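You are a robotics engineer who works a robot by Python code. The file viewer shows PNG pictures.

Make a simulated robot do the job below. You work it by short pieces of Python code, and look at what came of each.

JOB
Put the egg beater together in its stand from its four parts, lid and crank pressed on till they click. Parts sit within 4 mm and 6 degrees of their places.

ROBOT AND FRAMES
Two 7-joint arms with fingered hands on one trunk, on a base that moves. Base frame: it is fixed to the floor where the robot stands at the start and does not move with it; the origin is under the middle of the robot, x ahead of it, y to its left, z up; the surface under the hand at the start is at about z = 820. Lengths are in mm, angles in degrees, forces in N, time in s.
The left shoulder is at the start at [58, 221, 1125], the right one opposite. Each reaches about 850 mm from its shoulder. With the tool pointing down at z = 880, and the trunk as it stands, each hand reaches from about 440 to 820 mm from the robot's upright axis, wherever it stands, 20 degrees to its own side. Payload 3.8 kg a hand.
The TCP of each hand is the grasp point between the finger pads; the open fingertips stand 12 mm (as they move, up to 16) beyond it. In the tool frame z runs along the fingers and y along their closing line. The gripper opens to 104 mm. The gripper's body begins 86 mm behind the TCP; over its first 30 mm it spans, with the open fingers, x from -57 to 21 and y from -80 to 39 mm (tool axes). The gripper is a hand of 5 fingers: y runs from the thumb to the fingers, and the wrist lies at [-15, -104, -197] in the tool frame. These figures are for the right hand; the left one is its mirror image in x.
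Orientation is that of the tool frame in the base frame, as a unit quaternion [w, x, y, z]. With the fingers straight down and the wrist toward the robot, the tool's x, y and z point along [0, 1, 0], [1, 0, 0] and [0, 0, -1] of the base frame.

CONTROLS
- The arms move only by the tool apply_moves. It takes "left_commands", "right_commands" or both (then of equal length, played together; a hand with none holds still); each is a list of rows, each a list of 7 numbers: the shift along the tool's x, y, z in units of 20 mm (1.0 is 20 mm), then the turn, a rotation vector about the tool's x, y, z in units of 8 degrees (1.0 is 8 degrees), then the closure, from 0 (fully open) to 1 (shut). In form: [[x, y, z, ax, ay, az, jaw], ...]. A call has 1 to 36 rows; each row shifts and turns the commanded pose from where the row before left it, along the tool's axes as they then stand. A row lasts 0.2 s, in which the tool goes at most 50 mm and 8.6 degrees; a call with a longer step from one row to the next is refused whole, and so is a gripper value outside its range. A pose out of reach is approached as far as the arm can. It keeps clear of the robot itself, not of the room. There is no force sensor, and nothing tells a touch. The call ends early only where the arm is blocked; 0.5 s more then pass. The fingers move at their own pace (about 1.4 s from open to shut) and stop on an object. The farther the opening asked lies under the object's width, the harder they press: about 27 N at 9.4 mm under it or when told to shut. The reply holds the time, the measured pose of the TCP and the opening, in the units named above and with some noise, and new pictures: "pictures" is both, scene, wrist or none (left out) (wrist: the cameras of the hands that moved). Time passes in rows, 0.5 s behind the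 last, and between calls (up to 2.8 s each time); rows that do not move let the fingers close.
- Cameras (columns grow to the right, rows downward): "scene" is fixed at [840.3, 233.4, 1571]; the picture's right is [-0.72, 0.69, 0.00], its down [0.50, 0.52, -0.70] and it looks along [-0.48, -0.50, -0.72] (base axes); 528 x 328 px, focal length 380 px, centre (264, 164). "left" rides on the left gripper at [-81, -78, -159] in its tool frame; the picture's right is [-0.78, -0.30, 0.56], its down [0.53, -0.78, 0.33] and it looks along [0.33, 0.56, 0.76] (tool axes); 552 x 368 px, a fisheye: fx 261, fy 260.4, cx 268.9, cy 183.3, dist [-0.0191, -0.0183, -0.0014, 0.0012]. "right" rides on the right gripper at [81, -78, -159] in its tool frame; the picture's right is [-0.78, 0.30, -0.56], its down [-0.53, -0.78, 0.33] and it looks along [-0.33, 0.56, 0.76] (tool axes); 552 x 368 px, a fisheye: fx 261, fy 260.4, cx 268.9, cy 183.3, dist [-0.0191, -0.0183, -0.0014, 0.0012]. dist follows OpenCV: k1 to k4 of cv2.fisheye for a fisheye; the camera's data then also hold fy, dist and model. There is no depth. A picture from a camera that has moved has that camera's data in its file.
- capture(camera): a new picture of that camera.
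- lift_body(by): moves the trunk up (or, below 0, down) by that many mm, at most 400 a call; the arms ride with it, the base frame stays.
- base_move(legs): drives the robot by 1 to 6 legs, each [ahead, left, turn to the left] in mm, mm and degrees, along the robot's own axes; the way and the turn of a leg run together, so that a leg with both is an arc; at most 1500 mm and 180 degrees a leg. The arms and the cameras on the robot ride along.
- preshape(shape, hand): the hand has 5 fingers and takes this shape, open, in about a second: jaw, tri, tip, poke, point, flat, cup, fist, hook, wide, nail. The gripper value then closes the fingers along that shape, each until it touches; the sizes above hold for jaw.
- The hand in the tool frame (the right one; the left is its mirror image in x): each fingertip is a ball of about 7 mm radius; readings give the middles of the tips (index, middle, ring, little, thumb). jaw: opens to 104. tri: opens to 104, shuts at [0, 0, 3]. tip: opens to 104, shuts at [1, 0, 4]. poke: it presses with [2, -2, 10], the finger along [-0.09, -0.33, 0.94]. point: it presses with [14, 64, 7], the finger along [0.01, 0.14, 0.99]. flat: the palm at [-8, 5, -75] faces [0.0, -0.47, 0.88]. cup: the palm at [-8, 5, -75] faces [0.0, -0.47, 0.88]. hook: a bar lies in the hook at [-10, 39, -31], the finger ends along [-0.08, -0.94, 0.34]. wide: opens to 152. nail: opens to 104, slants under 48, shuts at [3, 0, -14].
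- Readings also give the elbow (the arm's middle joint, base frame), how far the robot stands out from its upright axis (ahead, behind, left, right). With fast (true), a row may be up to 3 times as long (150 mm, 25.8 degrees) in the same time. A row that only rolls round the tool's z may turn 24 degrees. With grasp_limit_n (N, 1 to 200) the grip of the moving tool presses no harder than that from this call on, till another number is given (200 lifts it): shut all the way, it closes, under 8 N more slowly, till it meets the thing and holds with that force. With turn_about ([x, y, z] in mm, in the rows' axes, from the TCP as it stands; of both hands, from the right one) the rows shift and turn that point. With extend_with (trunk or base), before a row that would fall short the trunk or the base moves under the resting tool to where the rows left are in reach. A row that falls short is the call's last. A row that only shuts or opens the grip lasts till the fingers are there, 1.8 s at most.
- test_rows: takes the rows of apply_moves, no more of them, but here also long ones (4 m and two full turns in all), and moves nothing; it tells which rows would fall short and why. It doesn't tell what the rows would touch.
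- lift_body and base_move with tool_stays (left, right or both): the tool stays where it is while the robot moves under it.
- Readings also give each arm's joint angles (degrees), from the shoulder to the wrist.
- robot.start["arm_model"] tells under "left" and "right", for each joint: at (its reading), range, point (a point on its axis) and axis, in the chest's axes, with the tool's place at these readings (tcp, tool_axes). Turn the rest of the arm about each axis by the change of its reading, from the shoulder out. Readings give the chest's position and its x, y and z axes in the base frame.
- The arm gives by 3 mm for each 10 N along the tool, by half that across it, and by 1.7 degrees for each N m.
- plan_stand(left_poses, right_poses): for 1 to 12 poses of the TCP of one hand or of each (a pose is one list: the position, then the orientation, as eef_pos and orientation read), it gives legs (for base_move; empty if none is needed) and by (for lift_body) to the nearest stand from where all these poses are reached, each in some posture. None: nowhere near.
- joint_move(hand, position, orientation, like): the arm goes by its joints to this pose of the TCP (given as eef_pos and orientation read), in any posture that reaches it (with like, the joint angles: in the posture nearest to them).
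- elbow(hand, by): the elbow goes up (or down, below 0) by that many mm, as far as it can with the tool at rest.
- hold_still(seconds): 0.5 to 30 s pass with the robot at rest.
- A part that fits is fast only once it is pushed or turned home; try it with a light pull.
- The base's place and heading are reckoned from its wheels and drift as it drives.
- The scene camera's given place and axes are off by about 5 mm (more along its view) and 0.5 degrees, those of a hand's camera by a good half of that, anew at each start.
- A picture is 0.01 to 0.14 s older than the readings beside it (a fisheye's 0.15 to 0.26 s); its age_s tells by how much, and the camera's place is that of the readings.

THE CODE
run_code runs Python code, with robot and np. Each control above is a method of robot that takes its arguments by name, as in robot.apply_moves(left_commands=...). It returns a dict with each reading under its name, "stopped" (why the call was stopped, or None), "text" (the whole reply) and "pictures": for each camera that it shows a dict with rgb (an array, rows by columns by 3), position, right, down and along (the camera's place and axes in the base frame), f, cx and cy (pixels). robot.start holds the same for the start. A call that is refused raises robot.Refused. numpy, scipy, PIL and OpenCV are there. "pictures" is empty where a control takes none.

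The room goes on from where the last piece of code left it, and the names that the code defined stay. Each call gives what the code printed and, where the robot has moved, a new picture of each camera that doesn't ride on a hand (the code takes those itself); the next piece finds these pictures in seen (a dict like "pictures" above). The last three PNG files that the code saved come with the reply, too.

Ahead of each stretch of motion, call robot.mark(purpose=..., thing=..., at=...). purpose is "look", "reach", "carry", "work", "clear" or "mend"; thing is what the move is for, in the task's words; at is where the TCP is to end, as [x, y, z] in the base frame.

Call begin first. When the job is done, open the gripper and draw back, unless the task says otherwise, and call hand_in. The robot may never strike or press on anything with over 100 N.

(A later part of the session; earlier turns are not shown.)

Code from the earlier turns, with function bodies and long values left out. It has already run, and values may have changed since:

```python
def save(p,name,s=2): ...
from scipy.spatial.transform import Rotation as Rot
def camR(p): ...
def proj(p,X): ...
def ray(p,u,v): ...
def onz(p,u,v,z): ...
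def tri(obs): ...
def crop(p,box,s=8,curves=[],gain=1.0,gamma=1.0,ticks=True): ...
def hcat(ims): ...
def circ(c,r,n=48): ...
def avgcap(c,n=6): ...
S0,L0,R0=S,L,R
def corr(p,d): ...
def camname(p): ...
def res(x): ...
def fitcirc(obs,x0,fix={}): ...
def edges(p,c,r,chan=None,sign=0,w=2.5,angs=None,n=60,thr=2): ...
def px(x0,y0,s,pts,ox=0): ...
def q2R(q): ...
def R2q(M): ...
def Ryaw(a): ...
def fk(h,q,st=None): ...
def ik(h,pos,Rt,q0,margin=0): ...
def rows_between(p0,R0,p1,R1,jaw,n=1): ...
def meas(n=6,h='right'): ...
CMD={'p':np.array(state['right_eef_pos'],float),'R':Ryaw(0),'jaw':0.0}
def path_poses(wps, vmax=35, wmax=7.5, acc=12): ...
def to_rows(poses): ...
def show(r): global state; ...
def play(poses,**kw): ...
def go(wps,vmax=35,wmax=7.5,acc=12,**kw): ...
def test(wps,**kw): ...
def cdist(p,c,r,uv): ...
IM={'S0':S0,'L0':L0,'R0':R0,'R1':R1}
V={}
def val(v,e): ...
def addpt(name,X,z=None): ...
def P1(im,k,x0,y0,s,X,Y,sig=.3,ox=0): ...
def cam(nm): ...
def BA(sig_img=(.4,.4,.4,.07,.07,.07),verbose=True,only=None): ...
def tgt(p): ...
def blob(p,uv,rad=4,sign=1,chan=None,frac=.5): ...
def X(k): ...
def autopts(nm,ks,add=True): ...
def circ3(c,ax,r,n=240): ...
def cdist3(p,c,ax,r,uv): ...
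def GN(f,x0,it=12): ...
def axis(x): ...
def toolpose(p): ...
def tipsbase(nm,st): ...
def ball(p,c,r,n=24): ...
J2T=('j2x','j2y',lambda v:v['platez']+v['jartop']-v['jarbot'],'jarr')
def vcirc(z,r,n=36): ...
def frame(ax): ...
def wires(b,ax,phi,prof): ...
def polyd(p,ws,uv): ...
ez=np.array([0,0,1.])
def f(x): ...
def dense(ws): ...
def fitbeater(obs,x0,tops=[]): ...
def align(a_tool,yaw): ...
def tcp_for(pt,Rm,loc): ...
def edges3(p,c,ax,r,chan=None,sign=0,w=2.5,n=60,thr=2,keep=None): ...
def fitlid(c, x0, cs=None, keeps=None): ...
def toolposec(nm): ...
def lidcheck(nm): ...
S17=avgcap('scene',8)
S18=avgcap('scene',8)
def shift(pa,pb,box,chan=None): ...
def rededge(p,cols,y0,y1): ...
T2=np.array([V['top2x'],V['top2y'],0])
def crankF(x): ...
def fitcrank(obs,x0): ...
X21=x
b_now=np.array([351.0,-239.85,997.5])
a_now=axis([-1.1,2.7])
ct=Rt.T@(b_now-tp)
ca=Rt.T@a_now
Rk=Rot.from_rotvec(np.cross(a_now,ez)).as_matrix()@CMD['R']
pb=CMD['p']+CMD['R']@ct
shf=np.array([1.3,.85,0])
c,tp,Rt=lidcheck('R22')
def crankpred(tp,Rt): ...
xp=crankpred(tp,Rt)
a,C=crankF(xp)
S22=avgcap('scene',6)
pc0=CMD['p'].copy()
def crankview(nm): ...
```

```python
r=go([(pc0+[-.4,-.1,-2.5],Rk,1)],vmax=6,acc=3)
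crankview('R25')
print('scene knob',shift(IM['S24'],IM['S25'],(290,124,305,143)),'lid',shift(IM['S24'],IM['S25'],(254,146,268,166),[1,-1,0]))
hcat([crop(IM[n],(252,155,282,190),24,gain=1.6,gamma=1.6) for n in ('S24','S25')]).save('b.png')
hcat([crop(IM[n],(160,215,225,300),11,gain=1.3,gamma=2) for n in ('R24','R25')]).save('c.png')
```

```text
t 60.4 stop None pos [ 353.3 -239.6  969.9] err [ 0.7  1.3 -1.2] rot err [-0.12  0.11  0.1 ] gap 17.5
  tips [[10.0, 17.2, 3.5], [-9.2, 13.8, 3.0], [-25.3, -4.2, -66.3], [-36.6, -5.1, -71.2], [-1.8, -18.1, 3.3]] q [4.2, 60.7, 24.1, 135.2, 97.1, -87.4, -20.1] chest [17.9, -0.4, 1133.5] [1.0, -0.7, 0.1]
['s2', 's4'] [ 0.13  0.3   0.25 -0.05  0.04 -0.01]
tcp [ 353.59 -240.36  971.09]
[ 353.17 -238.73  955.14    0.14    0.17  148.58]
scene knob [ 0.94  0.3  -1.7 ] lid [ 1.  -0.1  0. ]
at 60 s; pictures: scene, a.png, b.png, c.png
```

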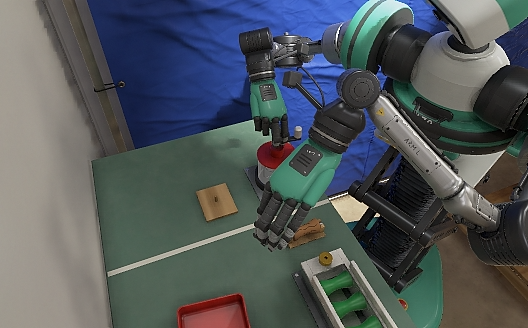

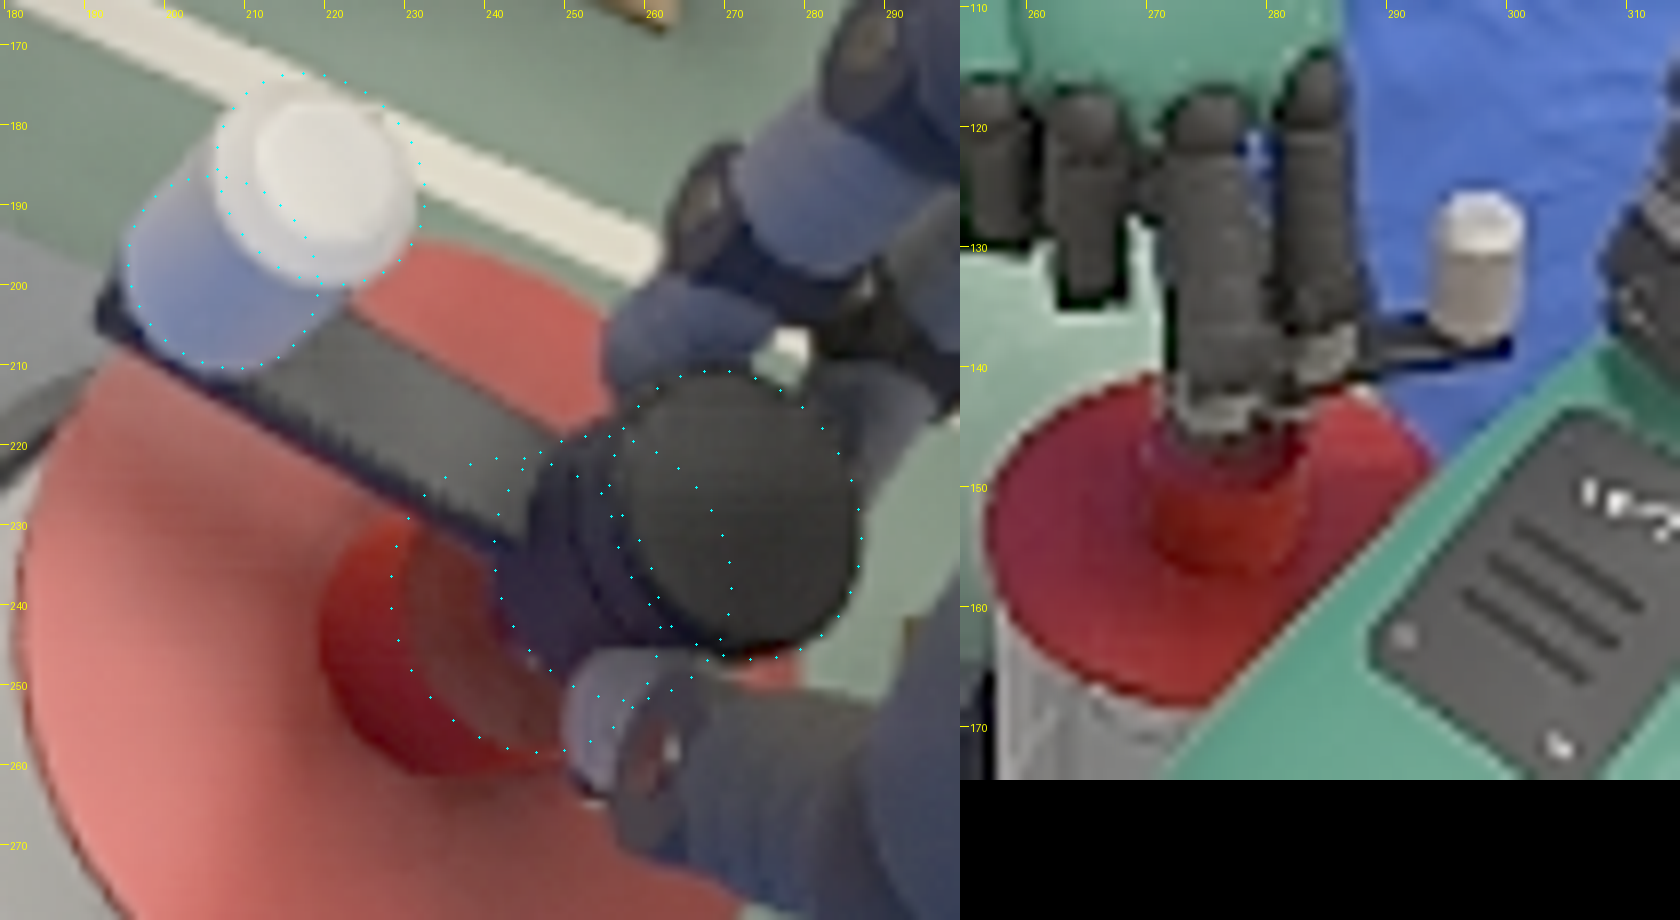

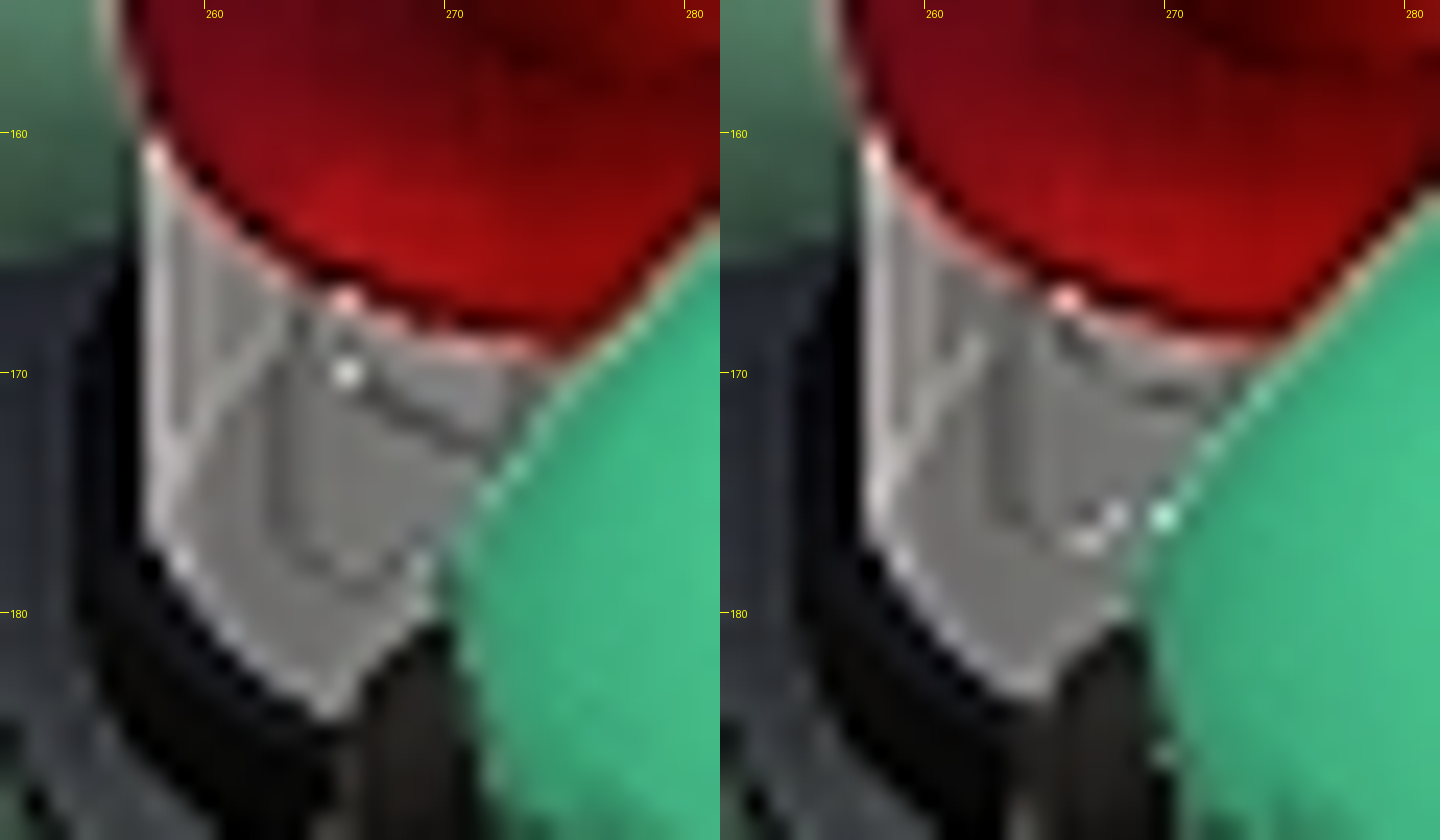

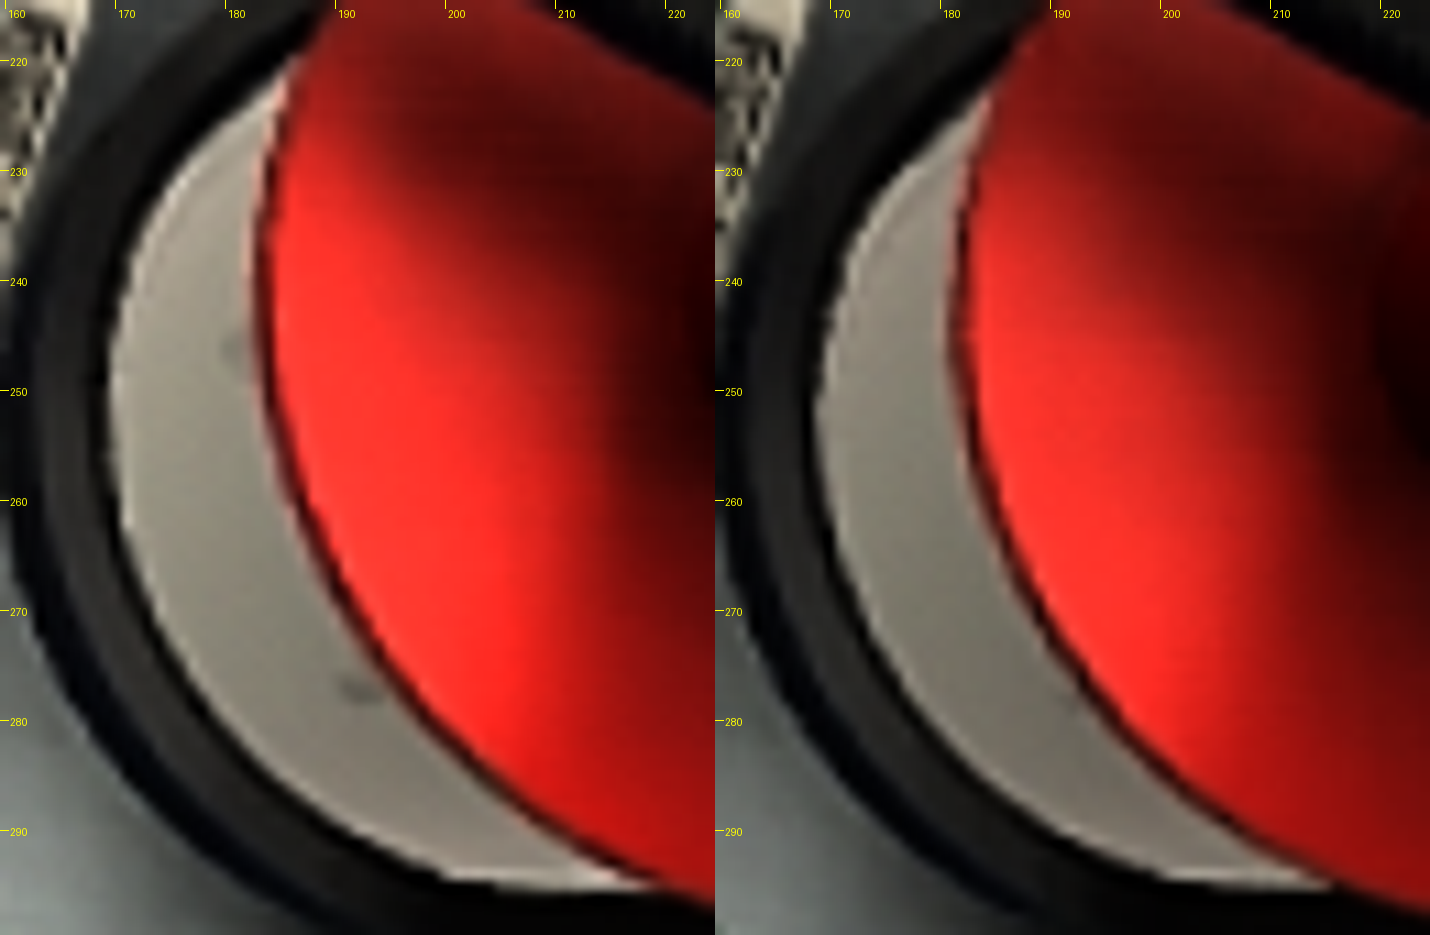

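```python
r=go([(pc0+[-.4,-.1,-13],Rk,1)],vmax=5,acc=3)
robot.mark(purpose='clear',thing='crank of the egg beater',at=[420,-350,1060])
p0=CMD['p'].copy()
poses=[(p0+[0,0,2],CMD['R'],.7),(p0+[0,0,3],CMD['R'],.4),(p0+[0,0,3],CMD['R'],.3)]
r=play(poses)
wps=[(p0+[0,0,45],CMD['R'],.2),(p0+[18,-30,85],Ryaw(58),0),((420,-350,1060),Ryaw(52),0)]
test(wps,vmax=28,acc=8)
r=go(wps,vmax=28,acc=8)
c,tp,Rt=lidcheck('R26')
S26=avgcap('scene',8);S26['cam']='scene';IM['S26']=S26
u=proj(c,[353,-239,900])[0].astype(int)
crop(c,(u[0]-75,u[1]-75,u[0]+75,u[1]+70),8).save('a.png')
crop(S26,(240,115,315,200),12,gamma=.8).save('b.png')
crop(c,(0,0,552,368),2,ticks=False).save('c.png'); print(u)
```

```text
t 61.5 stop None pos [ 352.8 -239.2  963.3] err [0.2 1.7 2.7] rot err [ 0.04 -0.18  0.2 ] gap 18.7
  tips [[8.9, 17.0, 3.5], [-9.2, 13.8, 3.0], [-25.3, -4.2, -66.3], [-36.6, -5.1, -71.2], [-1.5, -18.4, 2.0]] q [2.9, 59.7, 24.3, 135.4, 96.0, -87.1, -21.0] chest [17.5, -0.1, 1133.6] [1.0, -0.7, 0.1]
t 63.6 stop None pos [ 352.1 -240.5  964.1] err [-0.5  0.4  0.5] rot err [0.02 0.19 0.21] gap 72.5
  tips [[9.2, 43.0, 4.2], [-8.6, 44.0, 3.5], [-25.6, -7.4, -55.3], [-36.7, -7.8, -62.0], [0.1, -44.2, 2.6]] q [2.9, 59.7, 24.4, 135.4, 96.2, -87.4, -20.9] chest [17.8, -0.3, 1133.5] [1.0, -0.7, 0.1]
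10 every row is in reach
right fingertips at the last pose, as now bent (base frame): [[440.0, -310.0, 1056.0], [455.0, -321.0, 1056.0], [436.0, -371.0, 1115.0], [444.0, -378.0, 1122.0], [393.0, -384.0, 1057.0]]
t 66.2 stop None pos [ 422.  -350.8 1060.2] err [ 2.  -0.8  0.2] rot err [0.04 0.11 0.19] gap 96.1
  tips [[9.1, 59.1, 3.1], [-9.8, 59.6, 4.3], [-25.6, -7.4, -55.3], [-37.1, -7.4, -62.3], [-0.6, -58.7, 1.1]] q [20.9, 80.3, 17.5, 110.2, 109.5, -88.0, -27.3] chest [18.3, 0.0, 1131.8] [1.0, -0.7, 0.1]
['s4', 's3'] [-0.15  0.06 -0.08 -0.01 -0.04 -0.01]
tcp [ 421.87 -350.24 1059.92]
[133 174]
at 68 s; pictures: scene, a.png, b.png, c.png
```

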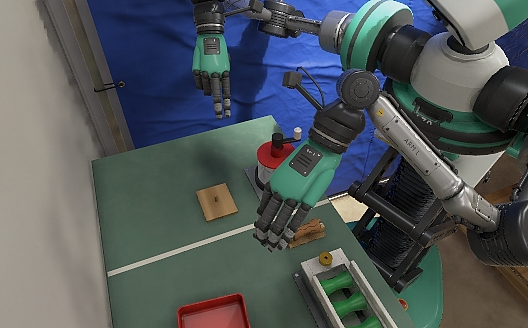

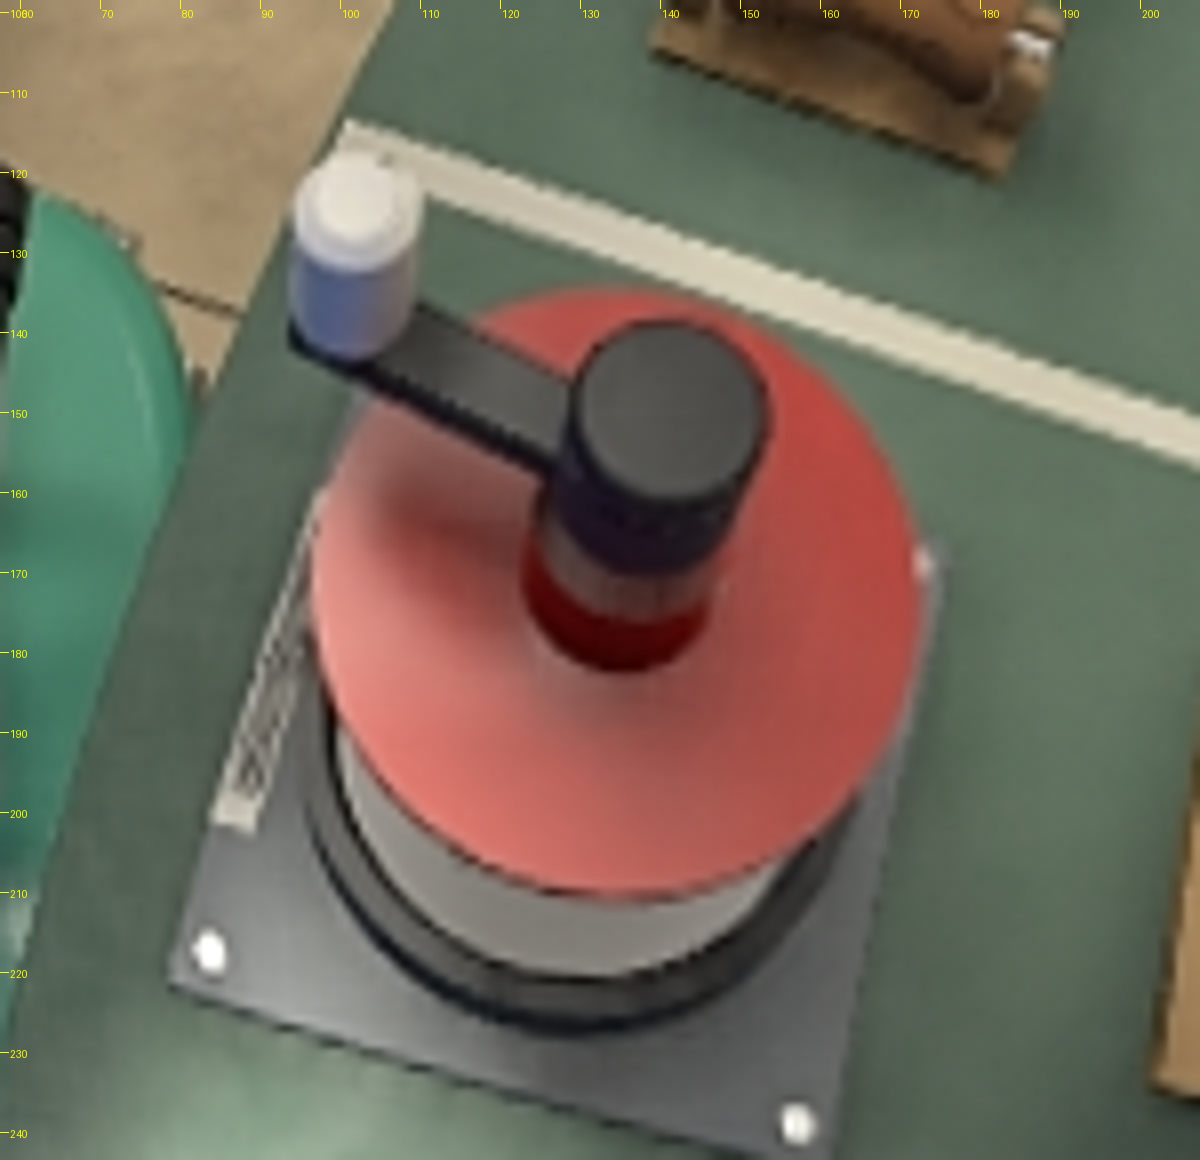

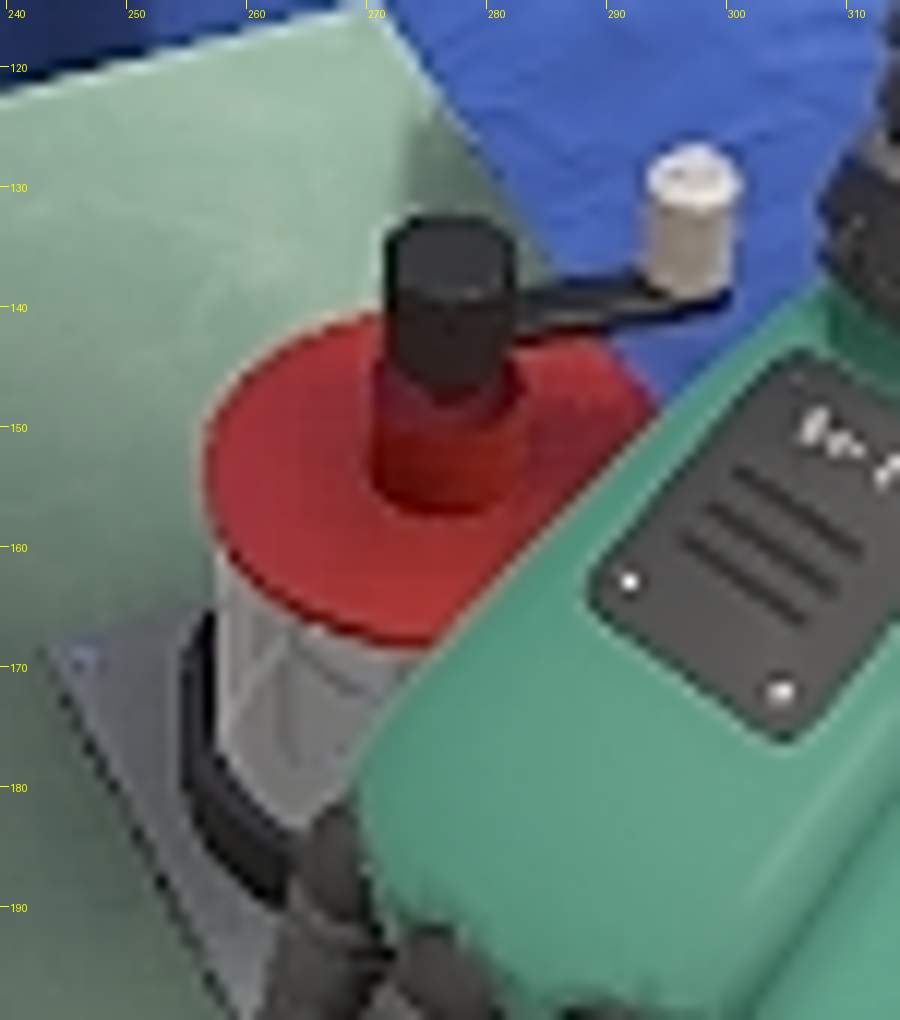

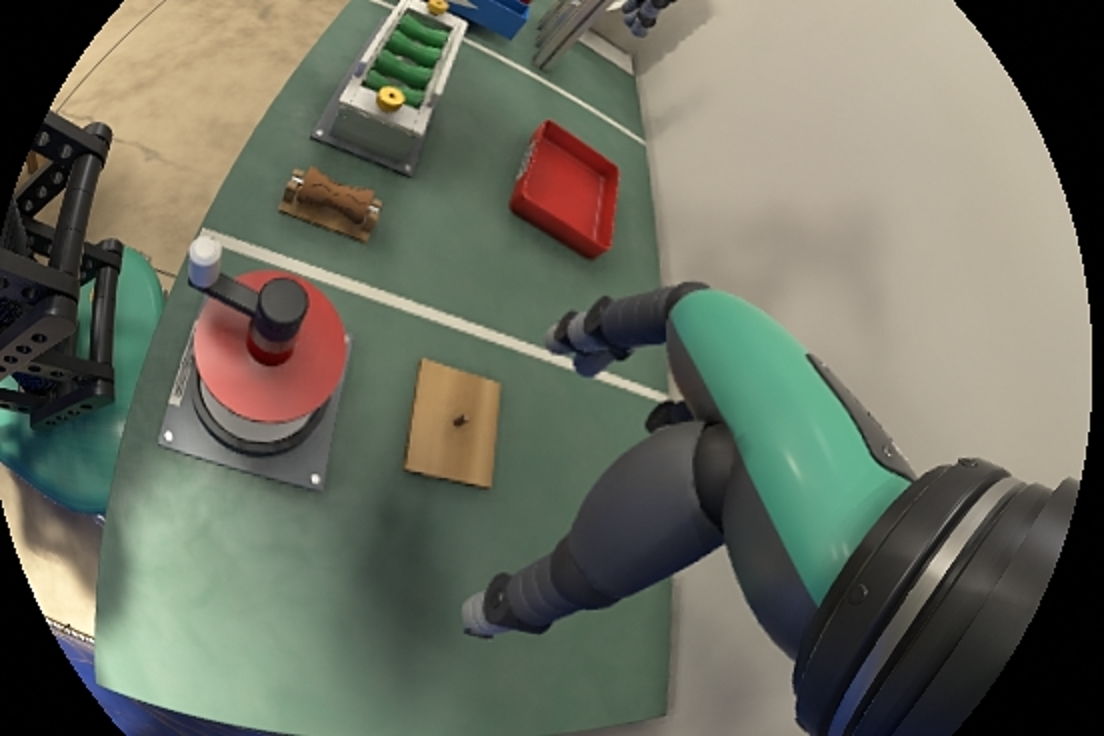

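```python
c=cam('R26');cs=cam('S26'); x0,y0=58,99
ob=[(c,'KT',px(x0,y0,8,[(355,150),(305,178),(293,215),(315,255),(360,268),(405,250),(424,210)]),.5),(c,'KB',px(x0,y0,8,[(300,330),(340,358),(385,345)]),.5),
(c,'HT',px(x0,y0,8,[(670,319),(600,350),(570,420),(600,480),(660,502),(735,478),(769,410),(740,345)]),.4),(c,'HB',px(x0,y0,8,[(565,530),(600,562),(650,575),(700,560)]),.4),
(cs,'KT',px(240,115,12,[(695,143),(648,180),(692,211),(740,180)]),.5),(cs,'HT',px(240,115,12,[(450,213),(384,255),(450,297),(517,255)]),.5)]
x=fitcrank(ob,[353,-239,948,0,0,148])
ed=edges3(c,T2+[0,0,915],ez,V['lidr'],[1,-1,0],-1,2.5,90,8,keep=lambda q:q[1]>158 or q[0]>156)
eb=edges3(c,T2+[0,0,915],ez,V['bossr'],[1,0,0],1,2.5,40,3,keep=lambda q:q[1]>174)
e2=edges3(cs,T2+[0,0,915],ez,V['lidr'],[1,-1,0],-1,2,60,8,keep=lambda q:q[1]<156 and q[0]<269)
ld=GN(lambda y:np.r_[cdist3(c,y[:3],axis(y[3:]),V['lidr'],ed)/.5,cdist3(c,y[:3],axis(y[3:]),V['bossr'],eb)/.5,cdist3(cs,y[:3],axis(y[3:]),V['lidr'],e2)/.5],[353,-239,915,0,0]); print('lid',ld[0].round(2),ld[1].round(2))
print('stand',V['stx'],V['sty'],'rim',val(V,J2T)[2])
print('knob vs pressed',shift(IM['S24'],S26,(292,124,305,143)),'lid vs pressed',shift(S17,S26,(254,156,270,170),[1,-1,0]))
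hcat([crop(S0,(130,100,400,328),3,ticks=False),crop(S26,(130,100,400,328),3,ticks=False)]).save('a.png')
```

```text
crank [ 352.45 -240.3   951.11    0.28    0.9   150.38] [0.29 0.43 0.62 0.86 0.79 0.55] 0.74
lid [ 352.81 -239.23  915.07    1.07   -0.3 ] [0.12 0.16 0.6  0.79 0.71]
stand 353.1282958991318 -239.42963055297514 rim 910.6301758530971
knob vs pressed [ 0.93 -0.3  -0.4 ] lid vs pressed [ 0.99 -0.1  -0.7 ]
at 68 s; pictures: a.png
```

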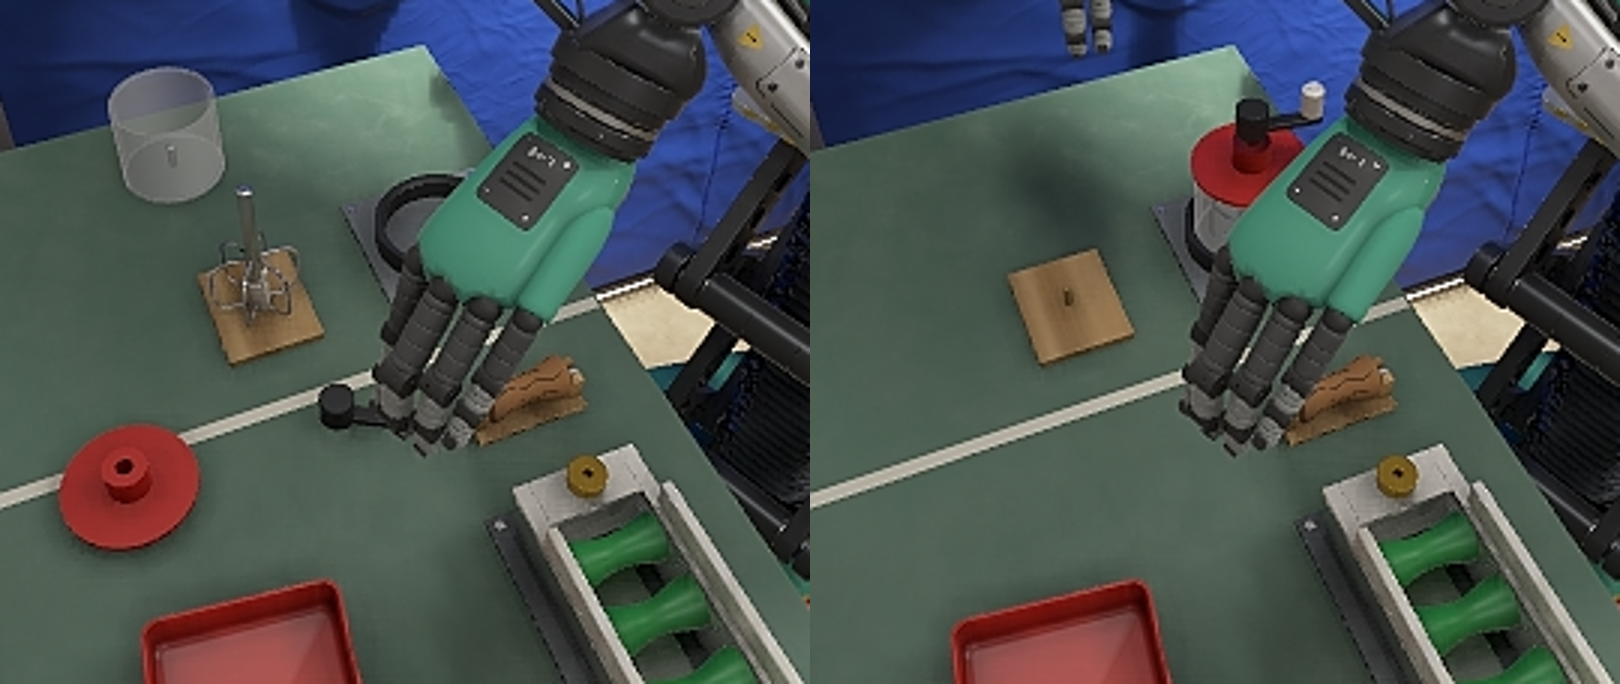

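```python
for nm,p in (('S17 pressed',S17),('S18 pulled',S18),('S24',IM['S24']),('S26 final',S26)):
    print(nm,rededge(p,[268,271,273],165,171).tolist())
for nm in ('S23','S24','S25','S26'):
    p=IM[nm]; print(nm,blob(p,(297,130),5,chan=[.5,.5,0]).round(2), shift(IM['S24'],p,(259,168,269,181)))
hcat([crop(IM[n],(252,122,304,186),10,gamma=.8) for n in ('S23','S24','S26')]).save('a.png')
```

```text
S17 pressed [[29.0, 29.0, 15.0, 102.0, 104.0, 102.0], [28.0, 27.0, 29.0, 21.0, 115.0, 106.0], [19.0, 21.0, 19.0, 26.0, 85.0, 82.0]]
S18 pulled [[27.0, 6.0, 115.0, 116.0, 115.0, 113.0], [29.0, 24.0, 11.0, 135.0, 118.0, 117.0], [28.0, 25.0, 19.0, 71.0, 78.0, 77.0]]
S24 [[33.0, 34.0, 22.0, 103.0, 104.0, 104.0], [28.0, 30.0, 30.0, 14.0, 115.0, 103.0], [25.0, 25.0, 30.0, 20.0, 99.0, 83.0]]
S26 final [[42.0, 44.0, 5.0, 99.0, 103.0, 104.0], [38.0, 43.0, 38.0, 15.0, 114.0, 104.0], [38.0, 38.0, 48.0, 14.0, 92.0, 80.0]]
S23 [297.96 130.09] [0.99 0.   0.  ]
S24 [297.96 130.16] [1. 0. 0.]
S25 [298.28 128.25] [ 0.79 -0.1  -0.1 ]
S26 [297.4  129.64] [0.84 0.   0.  ]
at 68 s; pictures: a.png
```

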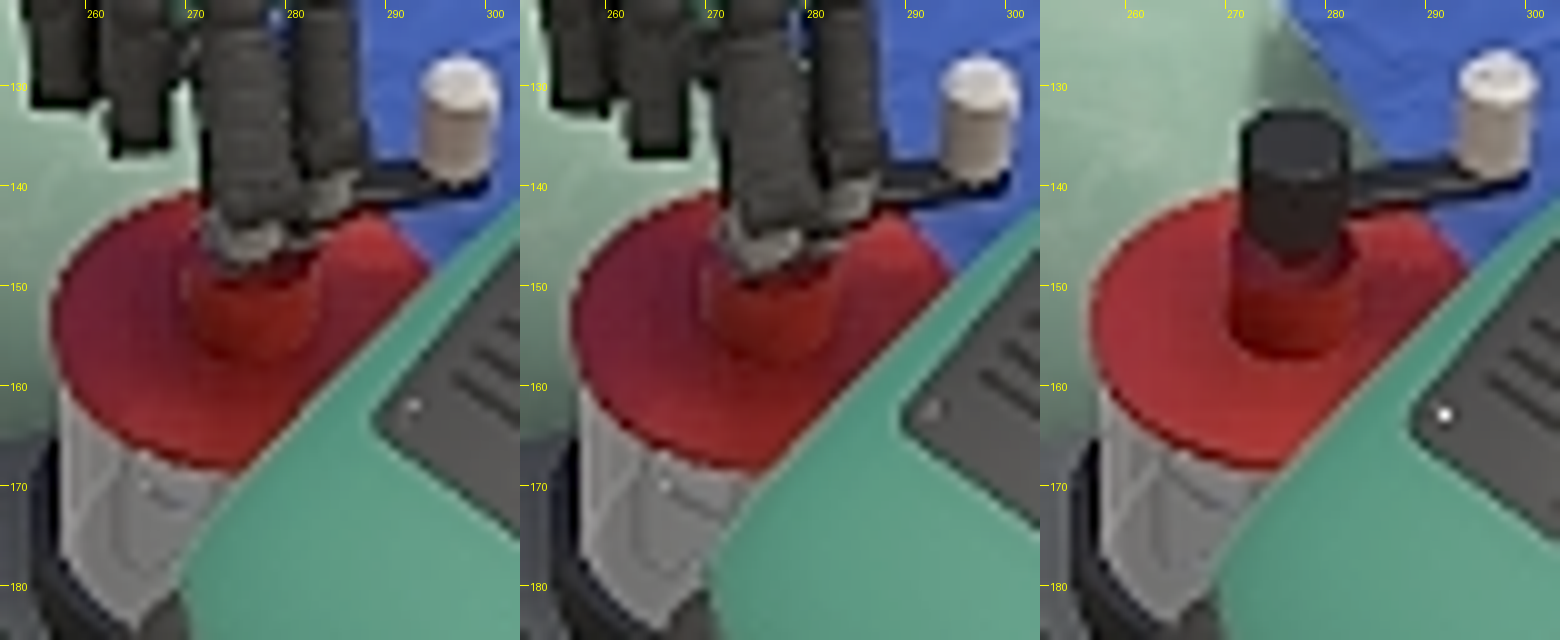

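Request:
hand_in()

```text
Handed in.
```

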